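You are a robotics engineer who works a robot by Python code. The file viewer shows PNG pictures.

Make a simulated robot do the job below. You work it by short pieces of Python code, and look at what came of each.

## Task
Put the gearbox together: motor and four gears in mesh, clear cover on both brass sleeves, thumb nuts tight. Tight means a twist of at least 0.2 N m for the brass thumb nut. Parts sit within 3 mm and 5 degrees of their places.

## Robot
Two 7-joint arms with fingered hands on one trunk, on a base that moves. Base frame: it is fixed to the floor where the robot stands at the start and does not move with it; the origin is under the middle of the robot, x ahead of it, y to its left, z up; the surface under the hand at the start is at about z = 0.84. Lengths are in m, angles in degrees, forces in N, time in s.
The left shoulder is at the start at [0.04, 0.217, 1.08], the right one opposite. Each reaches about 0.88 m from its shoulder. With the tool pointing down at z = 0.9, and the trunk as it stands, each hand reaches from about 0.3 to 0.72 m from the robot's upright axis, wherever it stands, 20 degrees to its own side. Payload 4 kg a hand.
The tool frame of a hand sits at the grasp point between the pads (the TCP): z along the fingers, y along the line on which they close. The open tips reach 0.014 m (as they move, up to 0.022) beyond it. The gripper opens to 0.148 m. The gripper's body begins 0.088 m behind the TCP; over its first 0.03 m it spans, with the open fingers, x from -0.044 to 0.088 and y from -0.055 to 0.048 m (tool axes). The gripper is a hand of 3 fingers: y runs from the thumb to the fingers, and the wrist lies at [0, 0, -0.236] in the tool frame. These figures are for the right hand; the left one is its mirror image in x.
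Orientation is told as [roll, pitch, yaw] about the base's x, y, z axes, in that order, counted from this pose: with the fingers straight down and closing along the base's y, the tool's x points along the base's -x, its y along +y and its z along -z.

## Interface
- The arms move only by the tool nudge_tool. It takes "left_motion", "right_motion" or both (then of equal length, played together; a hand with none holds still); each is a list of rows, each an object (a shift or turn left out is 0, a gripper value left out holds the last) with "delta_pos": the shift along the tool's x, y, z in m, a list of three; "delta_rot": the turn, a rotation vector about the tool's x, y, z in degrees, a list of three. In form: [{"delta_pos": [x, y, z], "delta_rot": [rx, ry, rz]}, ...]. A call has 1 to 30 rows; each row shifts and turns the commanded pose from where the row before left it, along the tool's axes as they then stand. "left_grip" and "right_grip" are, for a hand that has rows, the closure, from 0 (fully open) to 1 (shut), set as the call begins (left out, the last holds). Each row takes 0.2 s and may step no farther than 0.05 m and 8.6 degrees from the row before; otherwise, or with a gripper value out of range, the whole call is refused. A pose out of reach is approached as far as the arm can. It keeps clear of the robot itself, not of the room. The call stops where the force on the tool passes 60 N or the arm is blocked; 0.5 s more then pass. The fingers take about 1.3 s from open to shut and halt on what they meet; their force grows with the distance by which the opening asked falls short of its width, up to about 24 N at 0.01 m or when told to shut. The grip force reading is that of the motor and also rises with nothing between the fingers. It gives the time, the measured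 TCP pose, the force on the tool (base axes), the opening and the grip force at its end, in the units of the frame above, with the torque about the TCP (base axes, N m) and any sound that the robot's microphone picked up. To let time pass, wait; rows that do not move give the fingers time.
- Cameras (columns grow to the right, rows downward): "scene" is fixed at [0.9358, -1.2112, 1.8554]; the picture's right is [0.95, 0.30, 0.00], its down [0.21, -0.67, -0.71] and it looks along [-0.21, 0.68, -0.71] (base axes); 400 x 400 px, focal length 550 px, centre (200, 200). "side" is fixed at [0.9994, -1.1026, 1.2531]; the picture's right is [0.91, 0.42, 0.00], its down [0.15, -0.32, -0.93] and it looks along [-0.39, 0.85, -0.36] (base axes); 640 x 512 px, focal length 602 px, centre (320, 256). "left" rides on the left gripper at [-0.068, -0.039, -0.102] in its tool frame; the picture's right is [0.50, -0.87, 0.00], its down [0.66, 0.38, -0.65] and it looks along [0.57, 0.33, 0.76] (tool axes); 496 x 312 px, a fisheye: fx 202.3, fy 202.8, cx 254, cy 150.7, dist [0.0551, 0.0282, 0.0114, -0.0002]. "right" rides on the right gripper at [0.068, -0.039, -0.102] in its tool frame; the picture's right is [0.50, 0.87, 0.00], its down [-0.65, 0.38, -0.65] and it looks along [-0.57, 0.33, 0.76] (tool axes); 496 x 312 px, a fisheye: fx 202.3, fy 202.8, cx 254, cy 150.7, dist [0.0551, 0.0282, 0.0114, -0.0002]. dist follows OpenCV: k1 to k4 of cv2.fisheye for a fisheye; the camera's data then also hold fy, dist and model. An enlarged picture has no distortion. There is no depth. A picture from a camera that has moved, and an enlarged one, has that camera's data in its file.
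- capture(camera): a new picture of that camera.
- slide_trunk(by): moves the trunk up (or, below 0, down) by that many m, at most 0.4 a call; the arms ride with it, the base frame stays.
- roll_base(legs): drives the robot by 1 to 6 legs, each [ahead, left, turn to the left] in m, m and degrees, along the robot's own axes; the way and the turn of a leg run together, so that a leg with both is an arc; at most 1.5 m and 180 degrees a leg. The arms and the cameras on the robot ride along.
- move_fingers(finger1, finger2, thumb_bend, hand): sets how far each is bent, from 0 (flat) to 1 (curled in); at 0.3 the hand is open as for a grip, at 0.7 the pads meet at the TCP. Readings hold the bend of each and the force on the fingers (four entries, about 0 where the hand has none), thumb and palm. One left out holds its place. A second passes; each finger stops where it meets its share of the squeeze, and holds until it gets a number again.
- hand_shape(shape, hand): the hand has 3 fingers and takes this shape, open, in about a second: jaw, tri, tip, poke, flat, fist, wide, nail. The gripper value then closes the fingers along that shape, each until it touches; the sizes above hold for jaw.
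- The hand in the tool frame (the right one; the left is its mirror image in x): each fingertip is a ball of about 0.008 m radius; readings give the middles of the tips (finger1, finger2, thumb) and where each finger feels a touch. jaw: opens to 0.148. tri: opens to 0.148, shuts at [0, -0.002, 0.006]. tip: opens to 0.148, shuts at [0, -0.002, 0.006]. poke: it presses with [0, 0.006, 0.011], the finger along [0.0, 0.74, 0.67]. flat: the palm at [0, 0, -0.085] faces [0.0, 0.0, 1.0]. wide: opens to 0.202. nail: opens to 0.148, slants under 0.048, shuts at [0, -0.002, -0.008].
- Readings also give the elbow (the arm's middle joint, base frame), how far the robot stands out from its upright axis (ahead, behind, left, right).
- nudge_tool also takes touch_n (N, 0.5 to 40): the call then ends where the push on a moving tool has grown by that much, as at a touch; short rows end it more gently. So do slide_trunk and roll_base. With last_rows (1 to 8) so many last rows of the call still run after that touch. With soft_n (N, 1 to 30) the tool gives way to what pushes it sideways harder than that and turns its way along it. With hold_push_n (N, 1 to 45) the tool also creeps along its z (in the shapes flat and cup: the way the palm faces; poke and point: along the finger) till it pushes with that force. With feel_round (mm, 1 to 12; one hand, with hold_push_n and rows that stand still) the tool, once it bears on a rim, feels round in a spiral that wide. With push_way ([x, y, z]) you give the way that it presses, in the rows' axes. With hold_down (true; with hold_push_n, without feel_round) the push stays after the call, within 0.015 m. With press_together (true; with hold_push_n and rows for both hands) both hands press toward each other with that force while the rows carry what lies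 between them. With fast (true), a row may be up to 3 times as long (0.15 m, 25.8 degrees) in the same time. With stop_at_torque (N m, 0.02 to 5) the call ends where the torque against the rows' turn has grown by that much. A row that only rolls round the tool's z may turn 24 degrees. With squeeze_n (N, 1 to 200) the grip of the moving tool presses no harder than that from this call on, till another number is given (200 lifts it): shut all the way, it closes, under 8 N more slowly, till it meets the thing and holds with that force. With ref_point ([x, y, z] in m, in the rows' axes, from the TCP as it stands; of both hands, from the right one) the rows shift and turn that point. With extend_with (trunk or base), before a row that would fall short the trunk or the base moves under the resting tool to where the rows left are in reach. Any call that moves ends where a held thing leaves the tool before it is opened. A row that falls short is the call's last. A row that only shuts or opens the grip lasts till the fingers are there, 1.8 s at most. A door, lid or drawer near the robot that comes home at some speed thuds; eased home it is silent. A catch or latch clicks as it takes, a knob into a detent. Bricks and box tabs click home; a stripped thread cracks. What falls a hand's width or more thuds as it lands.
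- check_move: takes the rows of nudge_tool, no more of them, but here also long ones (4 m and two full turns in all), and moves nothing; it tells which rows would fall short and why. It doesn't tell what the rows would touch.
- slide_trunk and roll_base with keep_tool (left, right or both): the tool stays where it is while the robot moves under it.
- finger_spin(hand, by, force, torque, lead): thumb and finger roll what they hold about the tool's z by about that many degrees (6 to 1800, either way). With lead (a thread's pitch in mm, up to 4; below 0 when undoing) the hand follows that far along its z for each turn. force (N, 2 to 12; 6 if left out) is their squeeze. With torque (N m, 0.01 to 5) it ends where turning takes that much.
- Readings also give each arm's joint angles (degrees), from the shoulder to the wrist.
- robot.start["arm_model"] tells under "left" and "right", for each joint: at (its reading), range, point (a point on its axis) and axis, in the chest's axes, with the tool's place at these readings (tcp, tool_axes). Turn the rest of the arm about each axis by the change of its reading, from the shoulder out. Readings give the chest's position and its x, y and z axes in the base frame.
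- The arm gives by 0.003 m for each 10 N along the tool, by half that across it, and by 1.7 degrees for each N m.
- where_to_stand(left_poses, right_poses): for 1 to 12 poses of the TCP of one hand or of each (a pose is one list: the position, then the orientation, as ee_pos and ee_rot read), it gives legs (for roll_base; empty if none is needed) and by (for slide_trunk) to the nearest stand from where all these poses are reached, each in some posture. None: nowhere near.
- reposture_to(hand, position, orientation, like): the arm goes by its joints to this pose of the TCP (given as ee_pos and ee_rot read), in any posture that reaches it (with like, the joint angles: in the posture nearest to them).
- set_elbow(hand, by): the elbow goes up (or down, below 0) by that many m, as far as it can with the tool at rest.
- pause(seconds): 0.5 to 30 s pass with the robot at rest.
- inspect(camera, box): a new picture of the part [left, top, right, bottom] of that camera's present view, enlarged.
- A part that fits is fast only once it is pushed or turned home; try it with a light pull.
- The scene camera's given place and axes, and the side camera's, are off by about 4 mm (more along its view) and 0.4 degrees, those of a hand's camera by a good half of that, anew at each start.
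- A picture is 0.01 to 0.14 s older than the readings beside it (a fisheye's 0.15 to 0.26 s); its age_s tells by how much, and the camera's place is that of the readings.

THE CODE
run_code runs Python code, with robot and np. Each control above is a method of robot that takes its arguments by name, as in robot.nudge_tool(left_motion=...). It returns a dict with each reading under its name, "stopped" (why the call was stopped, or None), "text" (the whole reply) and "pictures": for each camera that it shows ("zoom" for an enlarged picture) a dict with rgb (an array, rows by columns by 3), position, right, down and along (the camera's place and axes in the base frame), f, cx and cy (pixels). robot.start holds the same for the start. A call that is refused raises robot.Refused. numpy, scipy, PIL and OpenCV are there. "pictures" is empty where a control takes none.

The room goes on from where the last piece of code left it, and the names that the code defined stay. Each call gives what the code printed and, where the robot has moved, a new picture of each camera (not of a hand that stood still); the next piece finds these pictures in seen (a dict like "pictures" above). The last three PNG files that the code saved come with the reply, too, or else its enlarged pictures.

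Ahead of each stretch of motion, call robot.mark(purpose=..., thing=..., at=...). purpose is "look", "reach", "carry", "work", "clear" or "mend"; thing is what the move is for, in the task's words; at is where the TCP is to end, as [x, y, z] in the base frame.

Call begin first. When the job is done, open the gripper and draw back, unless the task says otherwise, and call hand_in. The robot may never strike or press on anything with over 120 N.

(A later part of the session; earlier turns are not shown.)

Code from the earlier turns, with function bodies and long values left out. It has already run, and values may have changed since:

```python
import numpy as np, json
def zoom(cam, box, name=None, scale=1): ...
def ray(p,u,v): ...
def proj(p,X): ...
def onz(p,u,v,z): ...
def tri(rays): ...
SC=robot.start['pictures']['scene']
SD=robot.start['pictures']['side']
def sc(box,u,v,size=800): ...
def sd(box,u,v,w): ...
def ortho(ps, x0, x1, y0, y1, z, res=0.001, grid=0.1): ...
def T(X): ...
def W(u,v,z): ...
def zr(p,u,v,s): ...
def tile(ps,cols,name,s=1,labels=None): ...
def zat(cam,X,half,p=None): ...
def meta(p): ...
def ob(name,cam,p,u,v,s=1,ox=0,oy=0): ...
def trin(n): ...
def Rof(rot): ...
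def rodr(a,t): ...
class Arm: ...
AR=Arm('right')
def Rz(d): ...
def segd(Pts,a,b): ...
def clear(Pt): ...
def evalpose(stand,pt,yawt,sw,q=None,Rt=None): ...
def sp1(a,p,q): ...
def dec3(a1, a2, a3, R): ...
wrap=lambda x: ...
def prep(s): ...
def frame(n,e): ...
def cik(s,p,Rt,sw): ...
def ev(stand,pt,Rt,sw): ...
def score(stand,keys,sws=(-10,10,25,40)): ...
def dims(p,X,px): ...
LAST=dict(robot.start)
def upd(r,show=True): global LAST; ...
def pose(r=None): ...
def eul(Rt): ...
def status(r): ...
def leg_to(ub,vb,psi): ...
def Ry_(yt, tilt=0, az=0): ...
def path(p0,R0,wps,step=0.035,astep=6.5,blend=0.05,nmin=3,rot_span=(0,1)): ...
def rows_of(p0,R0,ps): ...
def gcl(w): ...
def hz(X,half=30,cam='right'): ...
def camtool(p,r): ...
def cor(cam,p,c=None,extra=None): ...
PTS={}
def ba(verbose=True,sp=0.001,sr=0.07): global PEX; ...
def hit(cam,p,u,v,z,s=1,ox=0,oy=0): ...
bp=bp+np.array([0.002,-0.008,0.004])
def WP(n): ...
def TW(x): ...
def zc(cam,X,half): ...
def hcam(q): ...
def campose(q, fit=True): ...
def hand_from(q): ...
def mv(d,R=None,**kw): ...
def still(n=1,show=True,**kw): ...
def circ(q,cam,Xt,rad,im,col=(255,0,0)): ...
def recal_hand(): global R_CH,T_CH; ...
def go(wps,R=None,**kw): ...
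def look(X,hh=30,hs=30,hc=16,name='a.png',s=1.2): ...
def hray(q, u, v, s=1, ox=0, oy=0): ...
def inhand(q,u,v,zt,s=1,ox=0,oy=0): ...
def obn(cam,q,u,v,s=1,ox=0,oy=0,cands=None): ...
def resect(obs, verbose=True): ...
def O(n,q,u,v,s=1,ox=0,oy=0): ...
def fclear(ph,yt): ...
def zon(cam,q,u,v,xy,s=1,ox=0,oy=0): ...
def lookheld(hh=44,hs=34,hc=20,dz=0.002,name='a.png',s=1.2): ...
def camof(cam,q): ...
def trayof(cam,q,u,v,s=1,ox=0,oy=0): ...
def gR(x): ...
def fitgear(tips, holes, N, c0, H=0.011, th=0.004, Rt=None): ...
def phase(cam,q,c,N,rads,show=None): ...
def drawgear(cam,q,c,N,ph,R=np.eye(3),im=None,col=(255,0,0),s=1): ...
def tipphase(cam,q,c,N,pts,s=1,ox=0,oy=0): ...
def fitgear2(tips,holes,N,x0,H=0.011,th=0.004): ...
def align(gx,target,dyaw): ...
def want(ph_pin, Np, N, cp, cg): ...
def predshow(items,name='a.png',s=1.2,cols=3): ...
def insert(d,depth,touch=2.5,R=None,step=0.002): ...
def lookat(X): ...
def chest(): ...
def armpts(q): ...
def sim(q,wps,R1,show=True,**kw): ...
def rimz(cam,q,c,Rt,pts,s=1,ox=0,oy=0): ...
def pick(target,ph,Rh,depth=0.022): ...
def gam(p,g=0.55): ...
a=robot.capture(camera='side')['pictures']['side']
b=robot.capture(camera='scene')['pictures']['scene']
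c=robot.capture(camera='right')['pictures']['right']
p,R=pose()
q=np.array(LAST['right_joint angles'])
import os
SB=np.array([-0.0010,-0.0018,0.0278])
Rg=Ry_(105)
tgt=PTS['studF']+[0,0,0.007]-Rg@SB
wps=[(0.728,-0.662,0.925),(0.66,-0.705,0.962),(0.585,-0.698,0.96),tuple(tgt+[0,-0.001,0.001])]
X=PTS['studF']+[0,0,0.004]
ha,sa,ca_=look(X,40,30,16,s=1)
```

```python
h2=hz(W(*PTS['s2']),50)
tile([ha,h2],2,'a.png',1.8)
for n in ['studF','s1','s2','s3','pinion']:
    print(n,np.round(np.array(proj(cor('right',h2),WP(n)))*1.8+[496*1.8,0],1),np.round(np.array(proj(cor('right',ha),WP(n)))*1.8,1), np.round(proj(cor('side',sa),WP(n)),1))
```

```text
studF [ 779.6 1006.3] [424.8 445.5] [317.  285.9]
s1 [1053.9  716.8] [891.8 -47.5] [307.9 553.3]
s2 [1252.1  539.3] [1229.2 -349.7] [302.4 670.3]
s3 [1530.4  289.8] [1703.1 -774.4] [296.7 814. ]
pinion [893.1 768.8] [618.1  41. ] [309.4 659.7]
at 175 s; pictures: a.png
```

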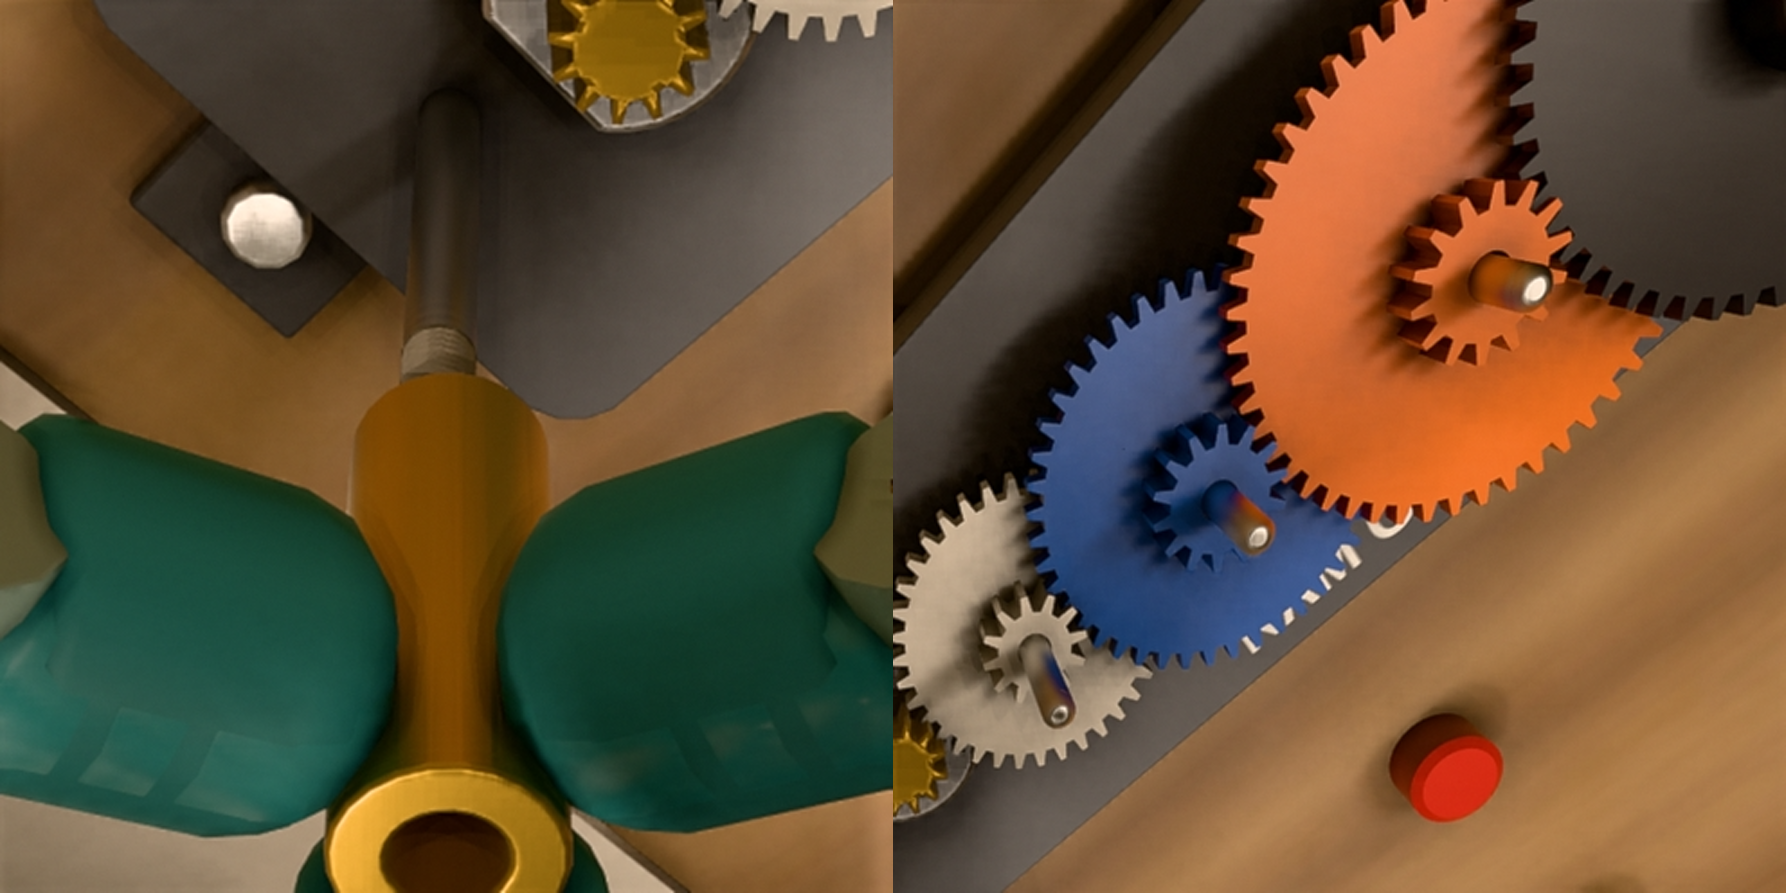

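```python
ox=496*1.8
ph,Rh=resect([O('s1',h2,1059,714,1.8,ox),O('s2',h2,1259,537,1.8,ox),O('s3',h2,1535,288,1.8,ox),O('pinion',ha,628,44,1.8),O((0.5426,-0.6873,0.909),ha,439.5,357,1.8)])
print(ph,pose()[0])
Xb,e=tri([trayof('right',ha,451,455,1.8),trayof('side',sa,967.5,235,1,640)]); print('bottom',Xb,np.round(np.array(e)*1000,2),'tool',np.round(Rh.T@(Xb-ph)*1000,2))
Xt=hit('right',ha,449,859,Xb[2]+0.042,1.8); print('top',Xt,'tool',np.round(Rh.T@(Xt-ph)*1000,2))
print('to stud',np.round((PTS['studF']-Xb)*1000,2))
print(zon('side',sa,956.5,283,PTS['studF'],1,640))
```

```text
pose fix [0.36 0.59 0.47] [-0.02 -0.06 -0.06] res mm [0.18 0.13 0.11 0.37 0.09]
[ 0.5444 -0.6923  0.9589] [ 0.544  -0.6934  0.9579]
bottom [ 0.544 -0.691  0.93 ] [0.38 0.38] tool [-1.47  0.16 28.84]
top [ 0.5435 -0.6912  0.972 ] tool [ -1.29   0.5  -13.16]
to stud [-1.46  3.67 -8.25]
[ 0.5425 -0.6873  0.9222]
at 175 s; pictures: none, as the robot has not moved
```

```python
mv([-0.00135,0.0033,-0.0055],Rg,still=1)
X=PTS['studF']+[0,0,0.002]
ha=hz(W(*X),26); sa=zc('side',W(*X),20); ca_=zc('scene',W(*X),14)
tile([ha,sa,ca_],3,'a.png',1)
```

```text
t 176.2 stopped None | p [ 0.5429 -0.6888  0.9524] rpy [  0.3   0.  105.1] w 0.0112 grip 6.6
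  F [ 0.2  0.2 -0.1] M [0.01 0.01 0.03] q [ 102.3  119.4 -112.1  126.2 -133.1  102.    10.1] sw 2 elbow [ 0.366 -0.903  1.224] clr [0.056 0.342] chest z 1.2671
  tips [[0.0101, 0.006, -0.0087], [-0.0128, 0.0054, -0.0073], [0.0, -0.0126, -0.009]] ff [5.3, 5.3, 0.1, 0.1, 5.5, 0.1] bend [0.73, 0.72, 0.6]
  extra {'right_touch': [[0.005, 0.0039, -0.0072], [-0.0066, 0.0036, -0.0088], [0.0005, -0.0072, -0.0093]], "right joints allow a turn about the tool's z of": [190.0, -200.0]}
  err mm [0.2 1.3 0. ] deg [-0.08  0.29  0.1 ]
at 176 s; pictures: scene, right, side, a.png
```

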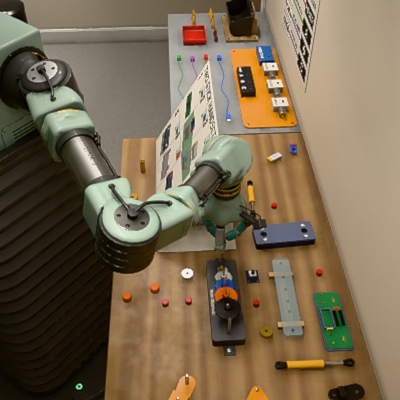

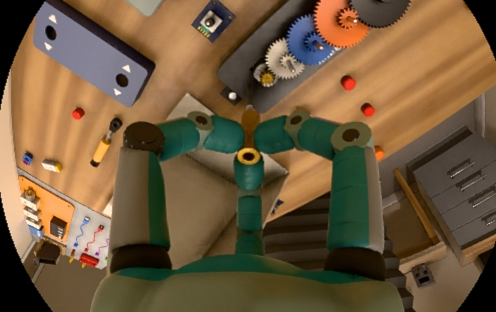

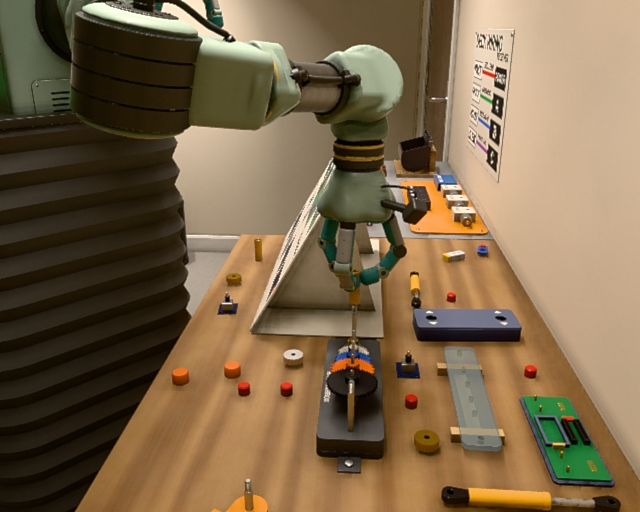

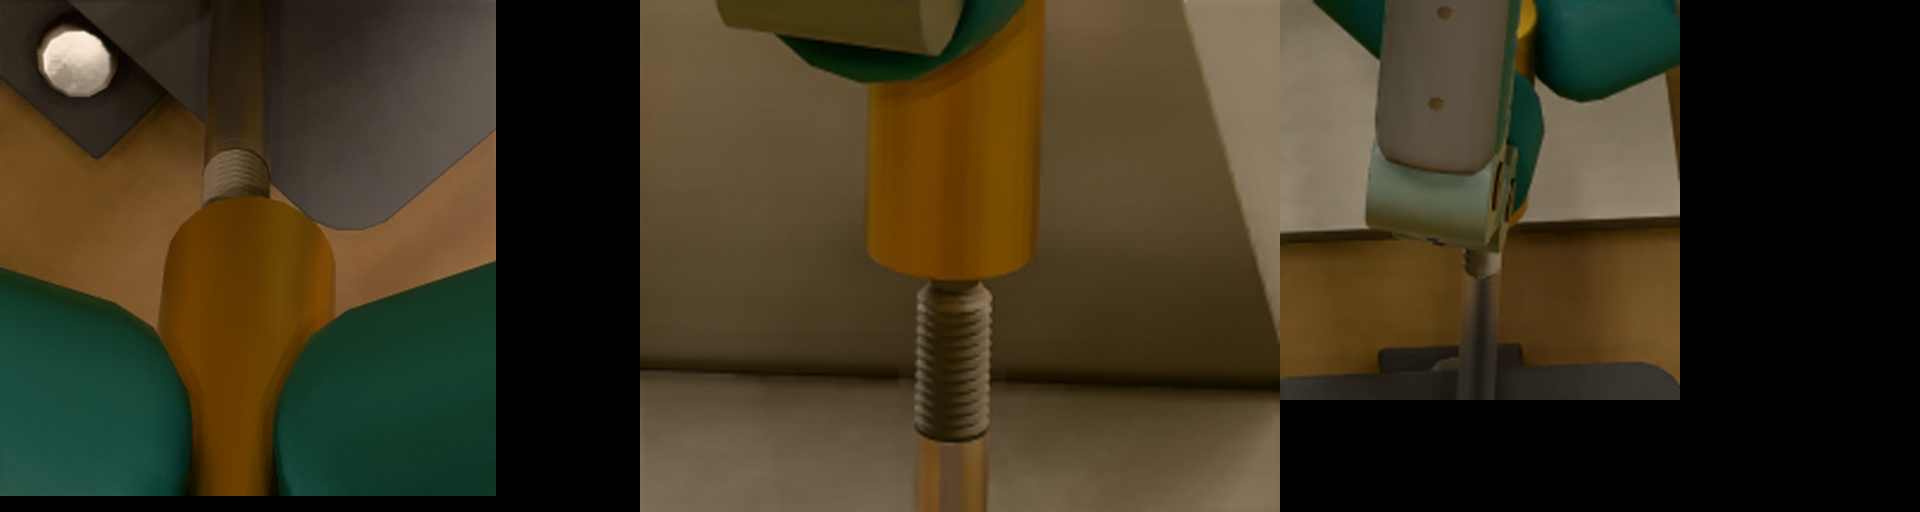

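```python
insert([0.0002,0.0012],0.0635,touch=2.5,R=Rg,step=0.003)
X=PTS['studF']+[0,0,-0.025]
ha=hz(W(*X),60); sa=zc('side',W(*X),44); ca_=zc('scene',W(*X),26)
tile([ha,sa,ca_],3,'a.png',1)
```

```text
t 180.4 stopped stopped in row 19 (right hand): the force on the tool changed by as much as was asked; the commanded pose now lies on the row's line, as far along as the tool got | p [ 0.5415 -0.6876  0.9168] rpy [ -0.1   0.1 105.2] w 0.0109 grip 6.9
  F [-0.4 -0.9 -0.3] M [ 0.02 -0.02  0.  ] q [ 104.6  118.9 -120.5  124.6 -134.9   95.4   13.6] sw 6 elbow [ 0.372 -0.9    1.212] clr [0.03  0.341] chest z 1.2651
  tips [[0.0113, 0.0066, -0.0083], [-0.0109, 0.0055, -0.0086], [0.0, -0.0126, -0.009]] ff [5.6, 5.6, 0.0, 0.0, 5.3, 0.0] bend [0.73, 0.73, 0.6]
  extra {'right_touch': [[0.0069, 0.0036, -0.0079], [-0.0056, 0.0031, -0.0091], [-0.0003, -0.0077, -0.0089]], "right joints allow a turn about the tool's z of": [180.0, -200.0], 'stopped in row 19 (right hand)': "the force on the tool changed by as much as was asked; the commanded pose now lies on the row's line, as far along as the tool got"}
  went [ -1.4   1.2 -35.6]
at 180 s; pictures: scene, right, side, a.png
```

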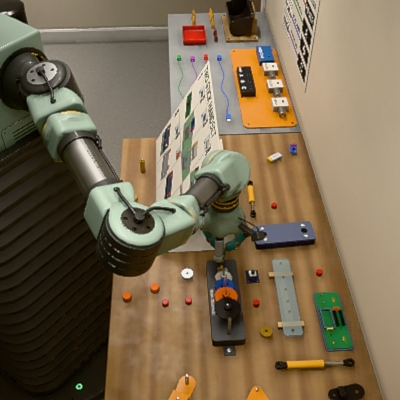

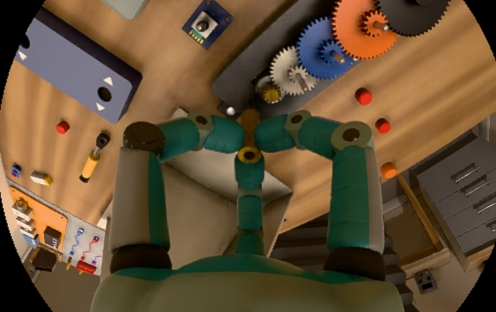

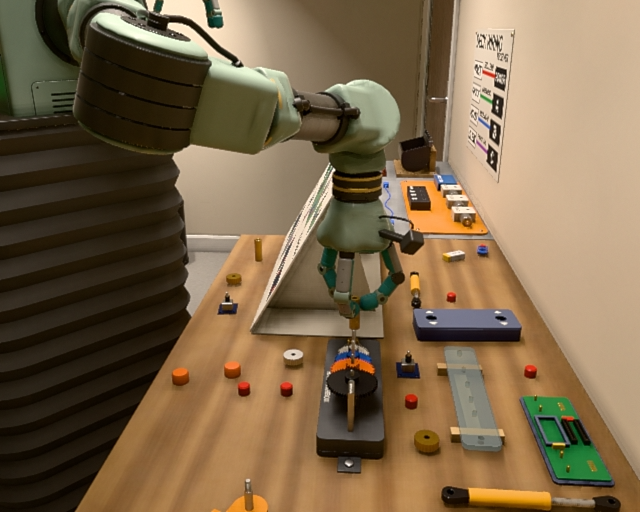

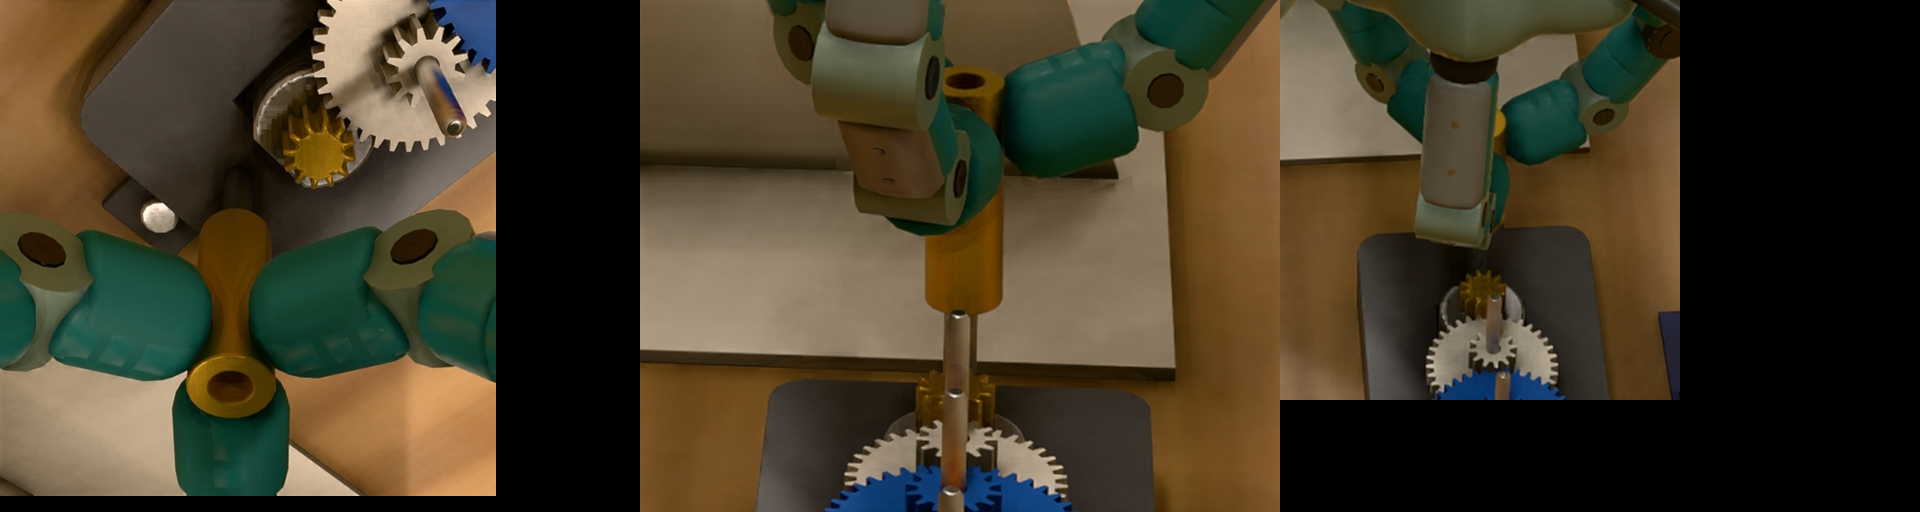

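```python
r=upd(robot.pause(seconds=0.6))
a=zc('scene',W(0.54,-0.66,1.10),45); b=zc('side',W(0.54,-0.66,1.08),80); c=hz(W(0.51,-0.63,0.96),80)
tile([a,b,c],3,'a.png',1)
```

```text
t 181.0 stopped None | p [ 0.5412 -0.6876  0.9169] rpy [ -0.1   0.1 105.2] w 0.0109 grip 7.1
  F [ 0.5 -1.3 -0.7] M [-0.01  0.    0.  ] q [ 104.6  118.9 -120.5  124.7 -135.    95.4   13.7] sw 6 elbow [ 0.372 -0.9    1.212] clr [0.03  0.341] chest z 1.2651
  tips [[0.0113, 0.0066, -0.0083], [-0.0109, 0.0055, -0.0086], [0.0, -0.0126, -0.009]] ff [5.6, 5.4, 0.1, 0.1, 5.6, 0.0] bend [0.73, 0.73, 0.6]
  extra {'left_mean force': [0.13, -0.08, 0.14], 'right_mean force': [0.96, -0.83, -0.53], 'right_touch': [[0.0065, 0.0031, -0.0087], [-0.0059, 0.0033, -0.0086], [-0.0003, -0.0083, -0.0091]]}
at 181 s; pictures: scene, side, a.png
```

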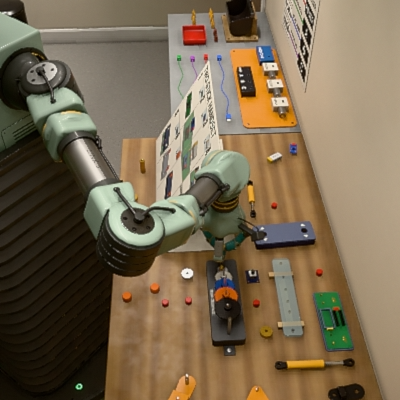

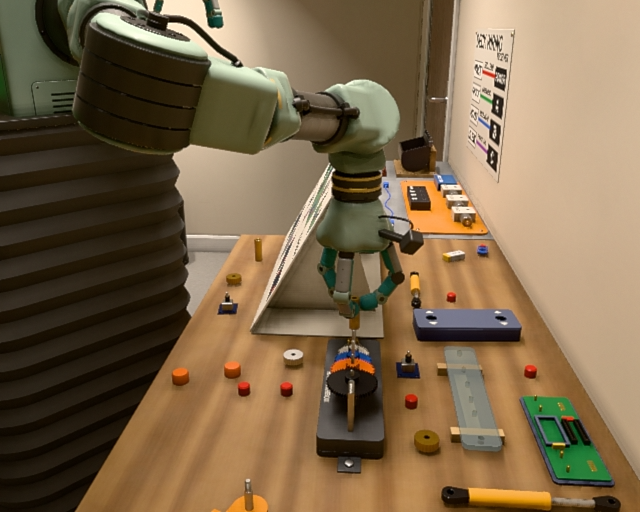

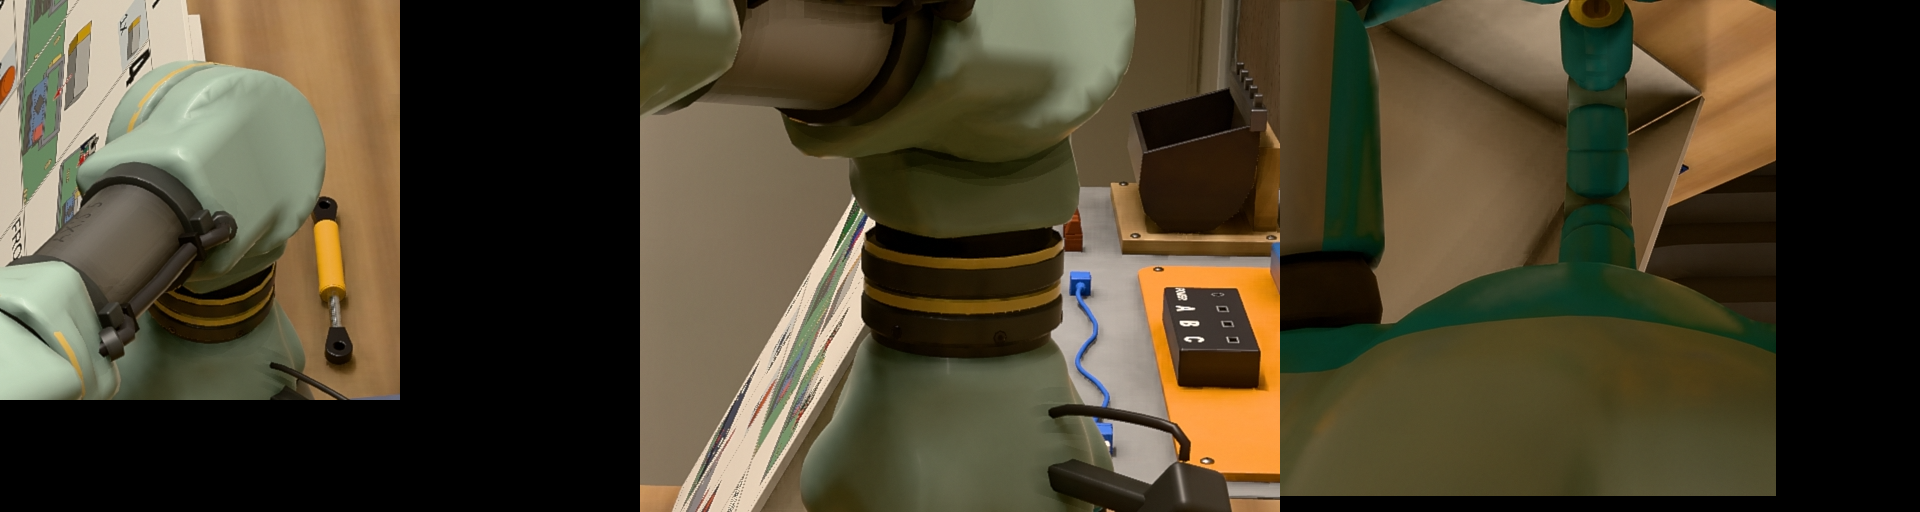

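```python
p0=pose()[0]
go([p0+[0.0004,-0.0007,-0.003],p0+[0.0006,-0.0009,-0.0265]],Rg,step=0.003,blend=0.002,touch_n=3.5,still=2)
X=PTS['studF']+[0,0,-0.03]
ha=hz(W(*X),60); sa=zc('side',W(*X),44); ca_=zc('scene',W(*X),26)
tile([ha,sa,ca_],3,'a.png',1)
```

```text
t 183.8 stopped None | p [ 0.5417 -0.6881  0.8908] rpy [  0.3   0.2 104.6] w 0.011 grip 6.8
  F [ 1.4 -3.5  0.4] M [0.01 0.03 0.  ] q [ 106.3  118.1 -126.8  122.7 -135.7   90.3   16.6] sw 9 elbow [ 0.373 -0.901  1.204] clr [0.018 0.338] chest z 1.2651
  tips [[0.0111, 0.0046, -0.0078], [-0.0113, 0.0048, -0.0091], [0.0, -0.0126, -0.009]] ff [6.2, 5.0, 0.0, 0.0, 6.0, 0.1] bend [0.73, 0.73, 0.6]
  extra {'left_mean force': [-0.05, -0.07, 0.11], 'right_mean force': [2.47, -1.76, 0.52], 'right_touch': [[0.0058, 0.0034, -0.0081], [-0.0065, 0.0022, -0.0091], [0.0001, -0.0074, -0.0092]], "right joints allow a turn about the tool's z of": [180.0, -210.0]}
  err mm [-0.05  0.37  0.4 ] deg [-0.27  0.24 -0.4 ]
at 184 s; pictures: scene, right, side, a.png
```

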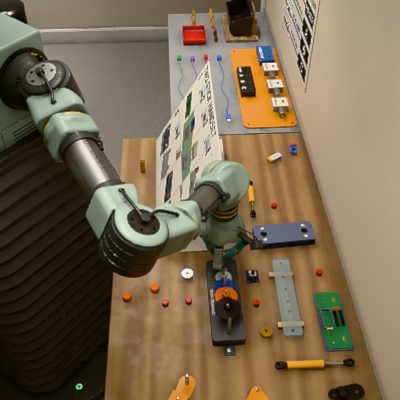

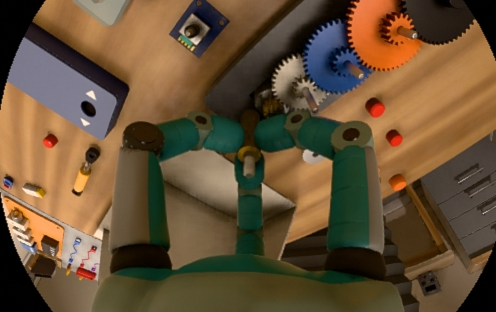

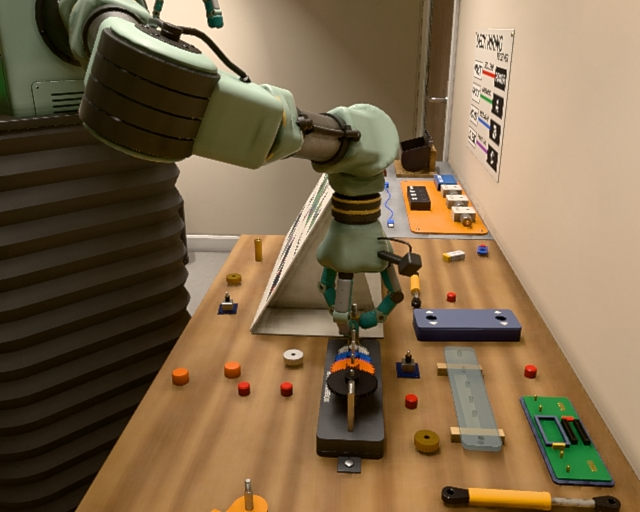

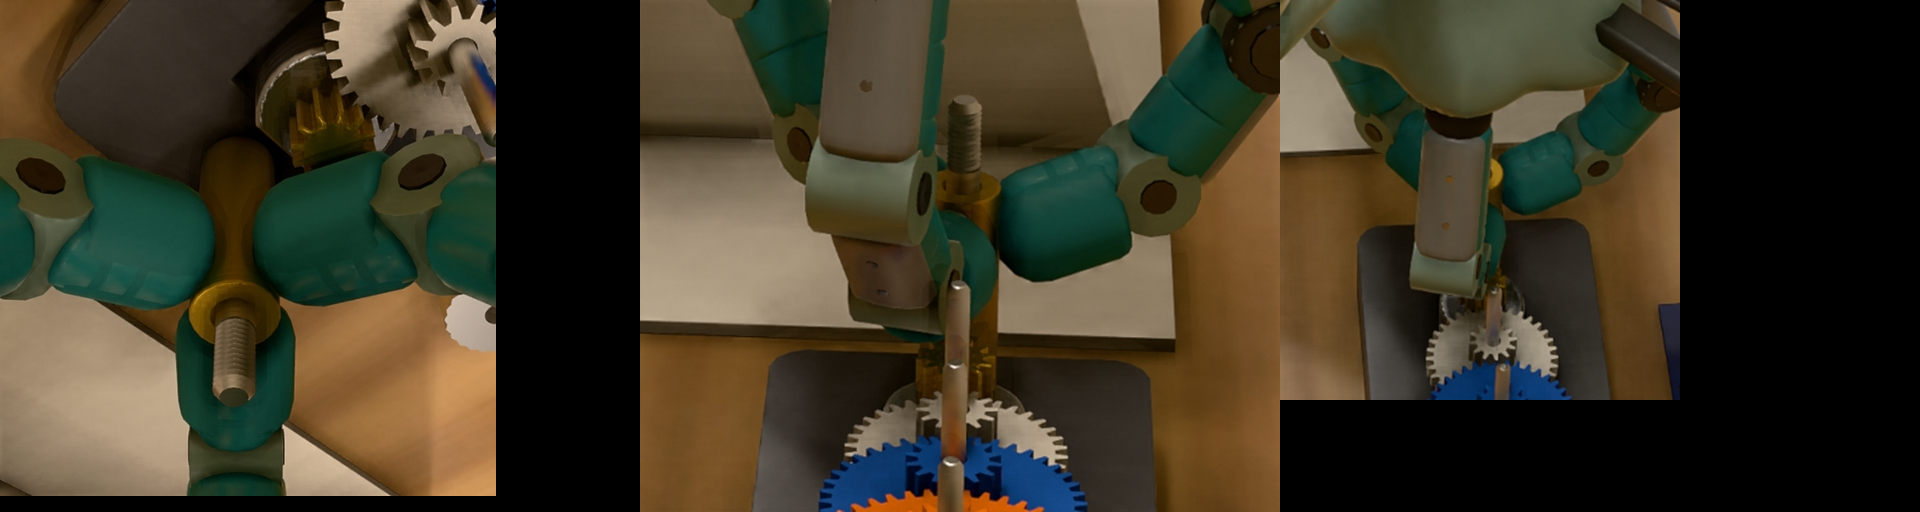

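```python
print(zon('side',sa,964,186,PTS['studF'],1,640), zon('side',sa,965,99,PTS['studF'],1,640))
print({k:v for k,v in LAST.items() if k not in('text','pictures')})
# locate sleeve1 and nut1
a=zc('side',W(0.356,-0.328,0.86),22); b=zc('scene',W(0.356,-0.328,0.86),16); c=zc('side',W(0.330,-0.44,0.85),22); d=zc('scene',W(0.330,-0.44,0.85),16)
tile([a,b,c,d],2,'a.png',1); S1=(a,b,c,d)
```

```text
[ 0.5427 -0.6873  0.9054] [ 0.5425 -0.6873  0.9224]
{'stopped': None, 'clock': 183.8, 'left_ee_pos': [0.1879, 0.032, 1.2643], 'left_ee_rot': [0.1, 0.0, 69.2], 'left_contact_force': [-0.5, 0.9, -0.2], 'left_mean force': [-0.05, -0.07, 0.11], 'left_moment': [-0.03, 0.0, -0.03], 'left_width': 0.1479, 'left_finger_force': 0.1, 'left_shape': 'jaw', 'left_bend': [0.3, 0.3, 0.3], 'left_finger forces': [0.0, 0.0, 0.0, 0.1, 0.0, 0.1], 'left_fingertips': [[-0.0703, 0.0405, 0.0063], [0.0709, 0.041, 0.0059], [0.0005, -0.0817, 0.0059]], 'left_joint angles': [121.2, 36.0, -89.0, 103.4, -106.3, 128.1, -64.8], 'left_elbow': [-0.0844, 0.0136, 1.4296], 'right_ee_pos': [0.75, -0.4522, 0.8908], 'right_ee_rot': [0.3, 0.2, 125.3], 'right_contact_force': [2.6, -2.8, 0.4], 'right_mean force': [2.47, -1.76, 0.52], 'right_moment': [0.0, 0.03, 0.0], 'right_width': 0.011, 'right_finger_force': 6.8, 'right_shape': 'nail', 'right_bend': [0.73, 0.73, 0.6], 'right_finger forces': [6.2, 5.0, 0.0, 0.0, 6.0, 0.1], 'right_fingertips': [[0.0111, 0.0046, -0.0078], [-0.0113, 0.0048, -0.0091], [0.0, -0.0126, -0.009]], 'right_touch': [[0.0058, 0.0034, -0.0081], [-0.0065, 0.0022, -0.0091], [0.0001, -0.0074, -0.0092]], 'right_joint angles': [106.3, 118.1, -126.8, 122.7, -135.7, 90.3, 16.6], 'right_elbow': [0.6679, -0.7112, 1.2045], "right joints allow a turn about the tool's z of": [180.0, -210.0], 'trunk travel left (down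, up)': [-0.436, 0.07], 'robot x, y, heading': [0.1875, -0.4217, 69.2], 'stands out': [0.518, 0.276, 0.468, 0.645], 'chest position': [0.1905, -0.4186, 1.2651], 'chest axes': [[0.3556, 0.9347, -0.0024], [-0.9347, 0.3556, 0.0017], [0.0024, 0.0016, 1.0]]}
at 184 s; pictures: a.png
```

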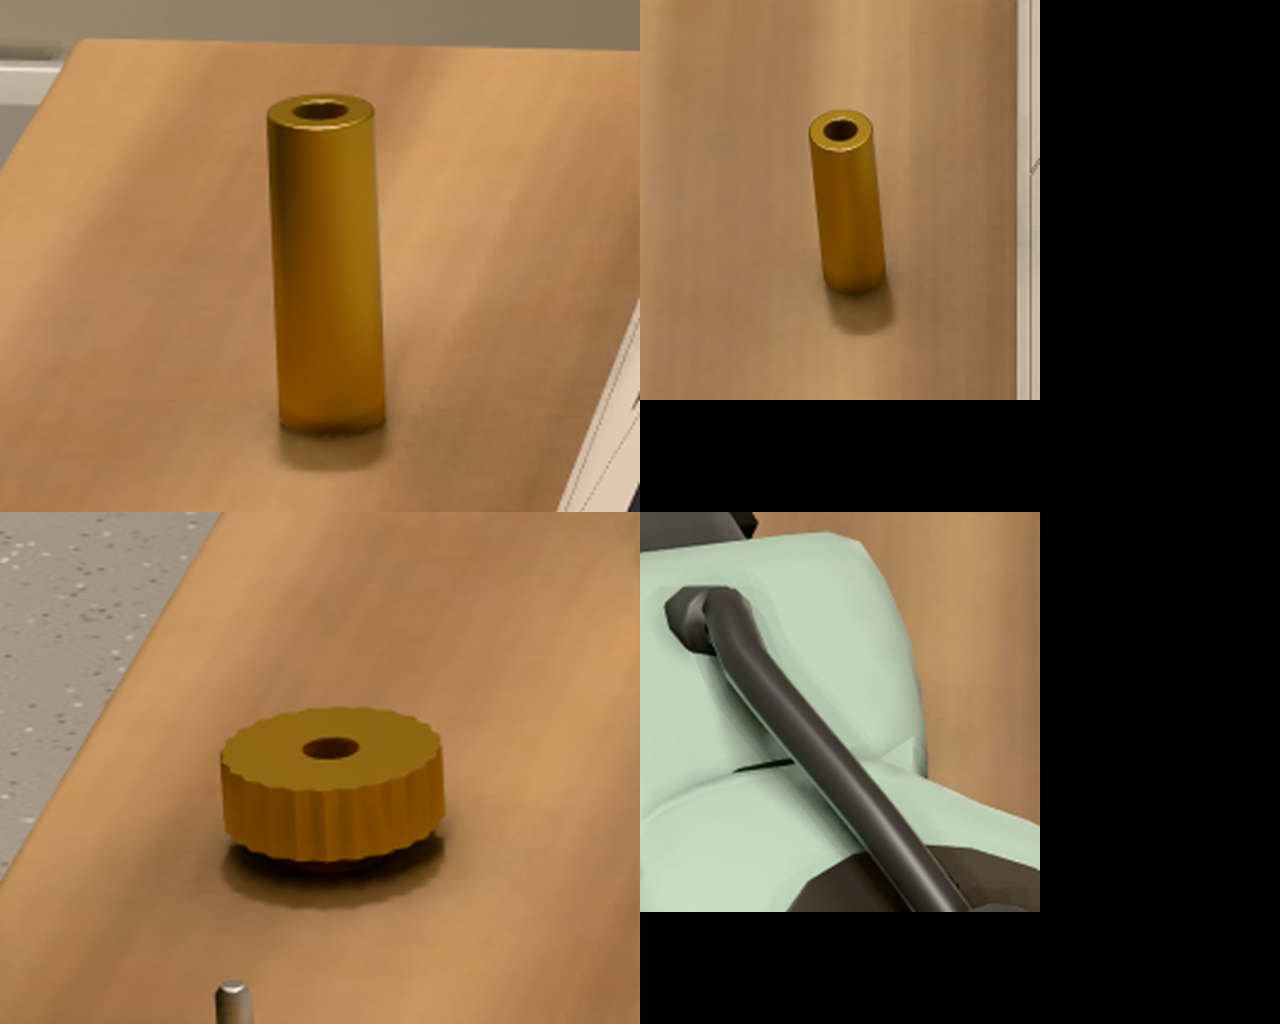

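```python
a,b,c,d=S1
X,e=tri([trayof('side',a,320.5,110),trayof('scene',b,841,130,1,640)]); print(X,np.round(np.array(e)*1000,2), hit('side',a,320.5,110,0.8814), hit('scene',b,841,130,0.8814,1,640))
SL1=X.copy(); N1=hit('side',c,331,747,0.8514,1,0,512); print(N1)
G={'sl1':((0.356,-0.328,0.868),30),'nut1':((N1[0],N1[1],0.84),30),'N0':((0.542,-0.865,0.893),0),'Nh':((0.542,-0.865,0.96),0),'cv':((0.679,-0.771,0.86),-90),'cvp':((0.542,-0.776,0.91),90),'nut2':((0.622,-0.8565,0.84),30),'F':((0.5426,-0.687,0.905),0)}
def best(stand,k,sws=(-20,-10,0,10,20,30,40,50,60)):
    o=[]
    for sw in sws:
        r=ev(stand,G[k][0],Ry_(G[k][1]),sw)
        if r is None or r[1][:6].min()<5 or r[0][3]<20 or r[2][0]<0.015: continue
        o.append(sw)
    return o
for psi in (10,25,40,48.5):
  for vb in (-0.62,-0.68,-0.74,-0.8):
    for h in (1.27,):
        st=(0.026,vb,psi,h); print(st,{k:(lambda o:(o[0],o[-1]) if o else None)(best(st,k)) for k in G})
print(AR.lim)
```

```text
[ 0.3575 -0.3302  0.8814] [0.19 0.19] [ 0.3573 -0.3303  0.8814] [ 0.3577 -0.3301  0.8814]
[ 0.3317 -0.4381  0.8514]
(0.026, -0.62, 10, 1.27) {'sl1': None, 'nut1': (-20, 30), 'N0': (-20, 30), 'Nh': (-20, 50), 'cv': (-20, 40), 'cvp': (-20, 40), 'nut2': (-20, 40), 'F': (-20, 40)}
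(0.026, -0.68, 10, 1.27) {'sl1': None, 'nut1': (-20, 0), 'N0': (-20, 40), 'Nh': (-20, 30), 'cv': (-20, 50), 'cvp': (-20, 40), 'nut2': (-20, 40), 'F': (-20, 40)}
(0.026, -0.74, 10, 1.27) {'sl1': None, 'nut1': None, 'N0': (-20, 40), 'Nh': (-20, 40), 'cv': (-20, 50), 'cvp': (-20, 40), 'nut2': (-20, 40), 'F': (-20, 50)}
(0.026, -0.8, 10, 1.27) {'sl1': None, 'nut1': None, 'N0': (-20, 40), 'Nh': (-20, 40), 'cv': None, 'cvp': (-20, 50), 'nut2': (-20, 40), 'F': (-20, 50)}
(0.026, -0.62, 25, 1.27) {'sl1': (-20, 40), 'nut1': (-10, 40), 'N0': (-20, 60), 'Nh': (-20, 60), 'cv': (-20, 40), 'cvp': (-20, 60), 'nut2': (-20, 40), 'F': (-20, 30)}
(0.026, -0.68, 25, 1.27) {'sl1': (-20, 0), 'nut1': (-20, 40), 'N0': (-20, 30), 'Nh': (-20, 60), 'cv': (-20, 40), 'cvp': (-20, 30), 'nut2': (-20, 40), 'F': (-20, 40)}
(0.026, -0.74, 25, 1.27) {'sl1': None, 'nut1': (-20, 30), 'N0': (-20, 30), 'Nh': (-20, 50), 'cv': (-20, 40), 'cvp': (-20, 40), 'nut2': (-20, 40), 'F': (-20, 40)}
(0.026, -0.8, 25, 1.27) {'sl1': None, 'nut1': None, 'N0': (-20, 30), 'Nh': (-20, 30), 'cv': (-20, 40), 'cvp': (-20, 40), 'nut2': (-20, 40), 'F': (-20, 40)}
(0.026, -0.62, 40, 1.27) {'sl1': (10, 50), 'nut1': (20, 40), 'N0': (-10, 60), 'Nh': (-20, 60), 'cv': (-20, 30), 'cvp': (-10, 60), 'nut2': (-20, 60), 'F': (-10, 60)}
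(0.026, -0.68, 40, 1.27) {'sl1': (-20, 50), 'nut1': (10, 40), 'N0': (-10, 60), 'Nh': (-20, 60), 'cv': (-20, 40), 'cvp': (-10, 60), 'nut2': (-20, 30), 'F': (-10, 30)}
(0.026, -0.74, 40, 1.27) {'sl1': (-20, 40), 'nut1': (-20, 40), 'N0': (-10, 60), 'Nh': (-20, 60), 'cv': (-20, 40), 'cvp': (-10, 60), 'nut2': (-20, 30), 'F': (-20, 30)}
(0.026, -0.8, 40, 1.27) {'sl1': None, 'nut1': (-20, 50), 'N0': (-10, 60), 'Nh': (-20, 60), 'cv': (-20, 40), 'cvp': (-20, 30), 'nut2': (-20, 40), 'F': (-20, 40)}
(0.026, -0.62, 48.5, 1.27) {'sl1': (10, 40), 'nut1': (20, 40), 'N0': (-10, 60), 'Nh': (-20, 60), 'cv': (-20, 60), 'cvp': (-10, 60), 'nut2': (-20, 60), 'F': (-10, 60)}
(0.026, -0.68, 48.5, 1.27) {'sl1': (0, 50), 'nut1': (20, 40), 'N0': (-10, 60), 'Nh': (-20, 60), 'cv': (-20, 30), 'cvp': (-10, 60), 'nut2': (-20, 60), 'F': (-10, 60)}
(0.026, -0.74, 48.5, 1.27) {'sl1': (-20, 50), 'nut1': (10, 40), 'N0': (-10, 60), 'Nh': (-20, 60), 'cv': (-20, 30), 'cvp': (-10, 60), 'nut2': (-10, 60), 'F': (-10, 60)}
(0.026, -0.8, 48.5, 1.27) {'sl1': (-20, 40), 'nut1': (-20, 40), 'N0': (-10, 60), 'Nh': (-20, 60), 'cv': (-20, 40), 'cvp': (-10, 60), 'nut2': (-20, 30), 'F': (-20, 30)}
[[ -66.  170.]
 [ -23.  147.]
 [-147.  147.]
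 [   2.  144.]
 [-164.  164.]
 [-164.  164.]
 [-172.  172.]]
at 184 s; pictures: none, as the robot has not moved
```

```python
SDp=T(cor('side',SD)['position']); SCp=T(cor('scene',SC)['position']); print(SDp,SCp)
def los(P,X,C):
    pts=np.linspace(np.array(X),C,60)[4:]
    return min(segd(pts,P[1],P[3])-0.07,segd(pts,P[3],P[5])-0.06)
for st in [(0.026,-0.62,30,1.27),(0.026,-0.66,35,1.27),(0.026,-0.68,40,1.27),(0.026,-0.72,48.5,1.27)]:
    print(st)
    for k in G:
        for sw in (15,30):
            r=ev(st,G[k][0],Ry_(G[k][1]),sw)
            if r is None: print('  ',k,sw,None); continue
            print('  ',k,sw,np.round(r[0]),'m',np.round(r[1][:6].min()),'clr',np.round(r[2],3),'elb',np.round(r[3][3],2),'los',np.round([los(r[3],G[k][0],SDp),los(r[3],G[k][0],SCp)],2))
```

```text
[ 0.5457 -1.3857  1.2538] [ 0.4467 -1.4673  1.8563]
(0.026, -0.62, 30, 1.27)
   sl1 15 [  83.   -4. -113.   82. -117.   79.  156.] m 19.0 clr [0.07 0.31] elb [ 0.45 -0.57  1.22] los [0.16 0.01]
   sl1 30 [  90.   -8. -125.   82. -102.   65.  160.] m 15.0 clr [0.095 0.322] elb [ 0.44 -0.55  1.26] los [0.16 0.04]
   nut1 15 [  80.    8. -118.  107. -131.   78.  173.] m 29.0 clr [0.034 0.271] elb [ 0.49 -0.63  1.2 ] los [0.16 0.02]
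   nut1 30 [  89.    3. -129.  107. -121.   62. -177.] m 18.0 clr [0.07  0.282] elb [ 0.48 -0.6   1.25] los [0.16 0.06]
   N0 15 [  49.   84.  -74.  113. -127.   82.  128.] m 31.0 clr [0.19  0.323] elb [ 0.39 -1.08  1.24] los [0.13 0.02]
   N0 30 [ -59.  101.   24.  113. -117.   65.  136.] m 7.0 clr [0.19  0.306] elb [ 0.42 -1.06  1.29] los [0.13 0.03]
   Nh 15 [ -41.   94.   23.  118. -121.   86.  126.] m 25.0 clr [0.205 0.326] elb [ 0.39 -1.08  1.28] los [0.14 0.02]
   Nh 30 [ -28.  105.    0.  118. -109.   68.  133.] m 26.0 clr [0.205 0.315] elb [ 0.4  -1.06  1.34] los [0.15 0.04]
   cv 15 [  74.   59.  -99.   77. -115.   78. -153.] m 48.0 clr [0.145 0.212] elb [ 0.49 -0.94  1.21] los [0.14 0.04]
   cv 30 [  88.   56. -124.   77. -100.   65. -149.] m 23.0 clr [0.145 0.204] elb [ 0.5  -0.93  1.25] los [0.14 0.06]
   cvp 15 [  83.   73. -107.  116. -126.   83.   52.] m 28.0 clr [0.105 0.283] elb [ 0.45 -1.02  1.25] los [ 0.13 -0.01]
   cvp 30 [ 110.   67. -142.  116. -116.   66.   61.] m 5.0 clr [0.105 0.27 ] elb [ 0.47 -0.99  1.3 ] los [ 0.15 -0.  ]
   nut2 15 [  57.   73.  -84.   90. -122.   76.   88.] m 42.0 clr [0.194 0.268] elb [ 0.44 -1.02  1.2 ] los [0.12 0.03]
   nut2 30 [  85.   70. -123.   90. -108.   62.   94.] m 24.0 clr [0.194 0.253] elb [ 0.46 -1.01  1.24] los [0.13 0.05]
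   F 15 [  85.   59. -110.  113. -125.   82.  153.] m 31.0 clr [0.02 0.25] elb [ 0.5  -0.94  1.24] los [ 0.13 -0.05]
   F 30 [ 102.   53. -134.  113. -115.   65.  161.] m 13.0 clr [0.02  0.241] elb [ 0.51 -0.91  1.3 ] los [0.15 0.01]
(0.026, -0.66, 35, 1.27)
   sl1 15 [  82.   -4. -113.   76. -115.   79.  154.] m 19.0 clr [0.073 0.317] elb [ 0.44 -0.57  1.21] los [ 0.16 -0.  ]
   sl1 30 [  90.   -7. -125.   76.  -99.   66.  158.] m 16.0 clr [0.097 0.328] elb [ 0.43 -0.55  1.25] los [0.16 0.03]
   nut1 15 [  81.    8. -117.  103. -128.   77.  174.] m 30.0 clr [0.035 0.272] elb [ 0.49 -0.63  1.2 ] los [0.16 0.02]
   nut1 30 [  89.    3. -129.  103. -117.   62. -178.] m 18.0 clr [0.071 0.284] elb [ 0.48 -0.6   1.25] los [0.16 0.05]
   N0 15 [  24.   86.  -50.  117. -129.   82.  134.] m 27.0 clr [0.19  0.305] elb [ 0.42 -1.09  1.23] los [0.12 0.  ]
   N0 30 [ -52.   99.   16.  117. -120.   65.  144.] m 14.0 clr [0.19  0.287] elb [ 0.44 -1.07  1.29] los [0.13 0.  ]
   Nh 15 [  -9.   93.  -10.  122. -122.   86.  133.] m 22.0 clr [0.205 0.307] elb [ 0.41 -1.1   1.28] los [0.14 0.01]
   Nh 30 [ -20.  105.   -9.  122. -112.   68.  140.] m 22.0 clr [0.205 0.296] elb [ 0.43 -1.07  1.34] los [0.15 0.01]
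   cv 15 [  73.   62.  -98.   81. -117.   78. -147.] m 47.0 clr [0.145 0.199] elb [ 0.51 -0.96  1.21] los [0.14 0.03]
   cv 30 [  89.   59. -125.   81. -102.   65. -143.] m 22.0 clr [0.145 0.19 ] elb [ 0.52 -0.94  1.25] los [0.14 0.04]
   cvp 15 [  82.   75. -107.  119. -128.   83.   58.] m 25.0 clr [0.105 0.263] elb [ 0.48 -1.03  1.25] los [ 0.11 -0.04]
   cvp 30 [ 111.   68. -144.  119. -118.   66.   67.] m 3.0 clr [0.105 0.252] elb [ 0.49 -1.    1.3 ] los [ 0.15 -0.02]
   nut2 15 [  50.   75.  -78.   94. -124.   76.   94.] m 40.0 clr [0.194 0.254] elb [ 0.46 -1.04  1.2 ] los [0.12 0.02]
   nut2 30 [  86.   74. -124.   94. -111.   62.  101.] m 23.0 clr [0.194 0.238] elb [ 0.48 -1.03  1.25] los [0.13 0.03]
   F 15 [  85.   60. -110.  114. -126.   82.  158.] m 30.0 clr [0.02  0.233] elb [ 0.52 -0.95  1.24] los [ 0.12 -0.05]
   F 30 [ 102.   54. -134.  114. -116.   66.  167.] m 13.0 clr [0.02  0.226] elb [ 0.53 -0.92  1.3 ] los [0.15 0.01]
(0.026, -0.68, 40, 1.27)
   sl1 15 [  82.   -0. -112.   76. -114.   79.  155.] m 23.0 clr [0.07  0.311] elb [ 0.45 -0.57  1.21] los [ 0.16 -0.  ]
   sl1 30 [  89.   -4. -124.   76.  -99.   66.  159.] m 19.0 clr [0.094 0.323] elb [ 0.44 -0.55  1.25] los [0.16 0.02]
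   nut1 15 [  80.   11. -116.  103. -128.   77.  175.] m 31.0 clr [0.031 0.266] elb [ 0.49 -0.63  1.2 ] los [0.16 0.01]
   nut1 30 [  89.    6. -129.  103. -117.   62. -176.] m 18.0 clr [0.068 0.279] elb [ 0.48 -0.6   1.25] los [0.16 0.04]
   N0 15 [ -42.   85.   15.  120. -131.   83.  137.] m 24.0 clr [0.19  0.296] elb [ 0.43 -1.1   1.23] los [ 0.12 -0.01]
   N0 30 [ -23.   96.  -14.  120. -123.   66.  147.] m 24.0 clr [0.19  0.278] elb [ 0.46 -1.08  1.29] los [ 0.13 -0.01]
   Nh 15 [  53.   96.  -73.  125. -123.   86.  136.] m 19.0 clr [0.205 0.299] elb [ 0.43 -1.1   1.28] los [ 0.13 -0.  ]
   Nh 30 [  -1.  104.  -29.  125. -114.   68.  144.] m 19.0 clr [0.205 0.287] elb [ 0.44 -1.08  1.34] los [0.15 0.  ]
   cv 15 [  70.   67.  -95.   84. -118.   78. -143.] m 46.0 clr [0.145 0.191] elb [ 0.52 -0.97  1.21] los [0.14 0.02]
   cv 30 [  90.   64. -126.   84. -103.   64. -139.] m 21.0 clr [0.145 0.182] elb [ 0.54 -0.95  1.25] los [0.14 0.03]
   cvp 15 [  79.   79. -104.  121. -129.   84.   61.] m 23.0 clr [0.105 0.253] elb [ 0.49 -1.03  1.25] los [ 0.1  -0.05]
   cvp 30 [ -64.  108.   31.  121. -120.   66.   71.] m 2.0 clr [0.105 0.241] elb [ 0.51 -1.    1.3 ] los [ 0.15 -0.02]
   nut2 15 [  32.   79.  -60.   98. -125.   77.   97.] m 39.0 clr [0.194 0.246] elb [ 0.47 -1.05  1.2 ] los [0.12 0.01]
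   nut2 30 [  85.   79. -124.   98. -114.   62.  105.] m 23.0 clr [0.194 0.23 ] elb [ 0.49 -1.03  1.25] los [0.13 0.02]
   F 15 [  84.   64. -109.  116. -127.   83.  161.] m 28.0 clr [0.02  0.222] elb [ 0.54 -0.95  1.24] los [ 0.12 -0.05]
   F 30 [ 103.   58. -136.  116. -117.   66.  170.] m 11.0 clr [0.02  0.215] elb [ 0.55 -0.92  1.3 ] los [0.15 0.01]
(0.026, -0.72, 48.5, 1.27)
   sl1 15 [  82.    5. -111.   73. -114.   79.  156.] m 28.0 clr [0.067 0.308] elb [ 0.45 -0.57  1.21] los [ 0.16 -0.01]
   sl1 30 [  89.    1. -124.   73.  -98.   67.  159.] m 23.0 clr [0.091 0.32 ] elb [ 0.44 -0.55  1.25] los [0.16 0.01]
   nut1 15 [  80.   16. -115.  101. -127.   77.  177.] m 32.0 clr [0.028 0.26 ] elb [ 0.5  -0.62  1.2 ] los [0.16 0.01]
   nut1 30 [  89.   11. -128.  101. -116.   62. -174.] m 19.0 clr [0.066 0.274] elb [ 0.49 -0.59  1.25] los [0.16 0.03]
   N0 15 [ 110.  102. -137.  125. -134.   84.  142.] m 10.0 clr [0.19 0.28] elb [ 0.45 -1.11  1.23] los [ 0.1  -0.02]
   N0 30 [  42.   98.  -79.  125. -126.   67.  153.] m 19.0 clr [0.19  0.261] elb [ 0.48 -1.09  1.29] los [ 0.13 -0.04]
   Nh 15 [  75.  103.  -95.  129. -125.   87.  141.] m 15.0 clr [0.205 0.282] elb [ 0.45 -1.11  1.28] los [ 0.11 -0.02]
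   Nh 30 [  27.  106.  -58.  129. -117.   69.  150.] m 15.0 clr [0.205 0.271] elb [ 0.47 -1.09  1.34] los [ 0.15 -0.02]
   cv 15 [  60.   75.  -85.   89. -120.   78. -138.] m 44.0 clr [0.145 0.177] elb [ 0.54 -0.98  1.21] los [ 0.12 -0.01]
   cv 30 [  92.   72. -128.   89. -106.   64. -132.] m 19.0 clr [0.145 0.168] elb [ 0.56 -0.96  1.26] los [0.14 0.01]
   cvp 15 [  61.   85.  -87.  125. -131.   84.   67.] m 19.0 clr [0.105 0.235] elb [ 0.52 -1.04  1.24] los [ 0.1  -0.06]
   cvp 30 [ -52.  103.   17.  125. -123.   67.   77.] m 14.0 clr [0.105 0.223] elb [ 0.53 -1.01  1.3 ] los [ 0.15 -0.02]
   nut2 15 [ -17.   81.  -11.  102. -128.   77.  102.] m 36.0 clr [0.194 0.233] elb [ 0.49 -1.07  1.2 ] los [ 0.11 -0.  ]
   nut2 30 [  78.   87. -117.  102. -117.   62.  111.] m 30.0 clr [0.194 0.215] elb [ 0.51 -1.05  1.25] los [ 0.13 -0.  ]
   F 15 [  82.   70. -108.  119. -129.   83.  166.] m 25.0 clr [0.02 0.2 ] elb [ 0.56 -0.95  1.24] los [ 0.12 -0.04]
   F 30 [ 106.   64. -140.  119. -119.   66.  176.] m 7.0 clr [0.02  0.192] elb [ 0.57 -0.92  1.3 ] los [0.15 0.01]
at 184 s; pictures: none, as the robot has not moved
```

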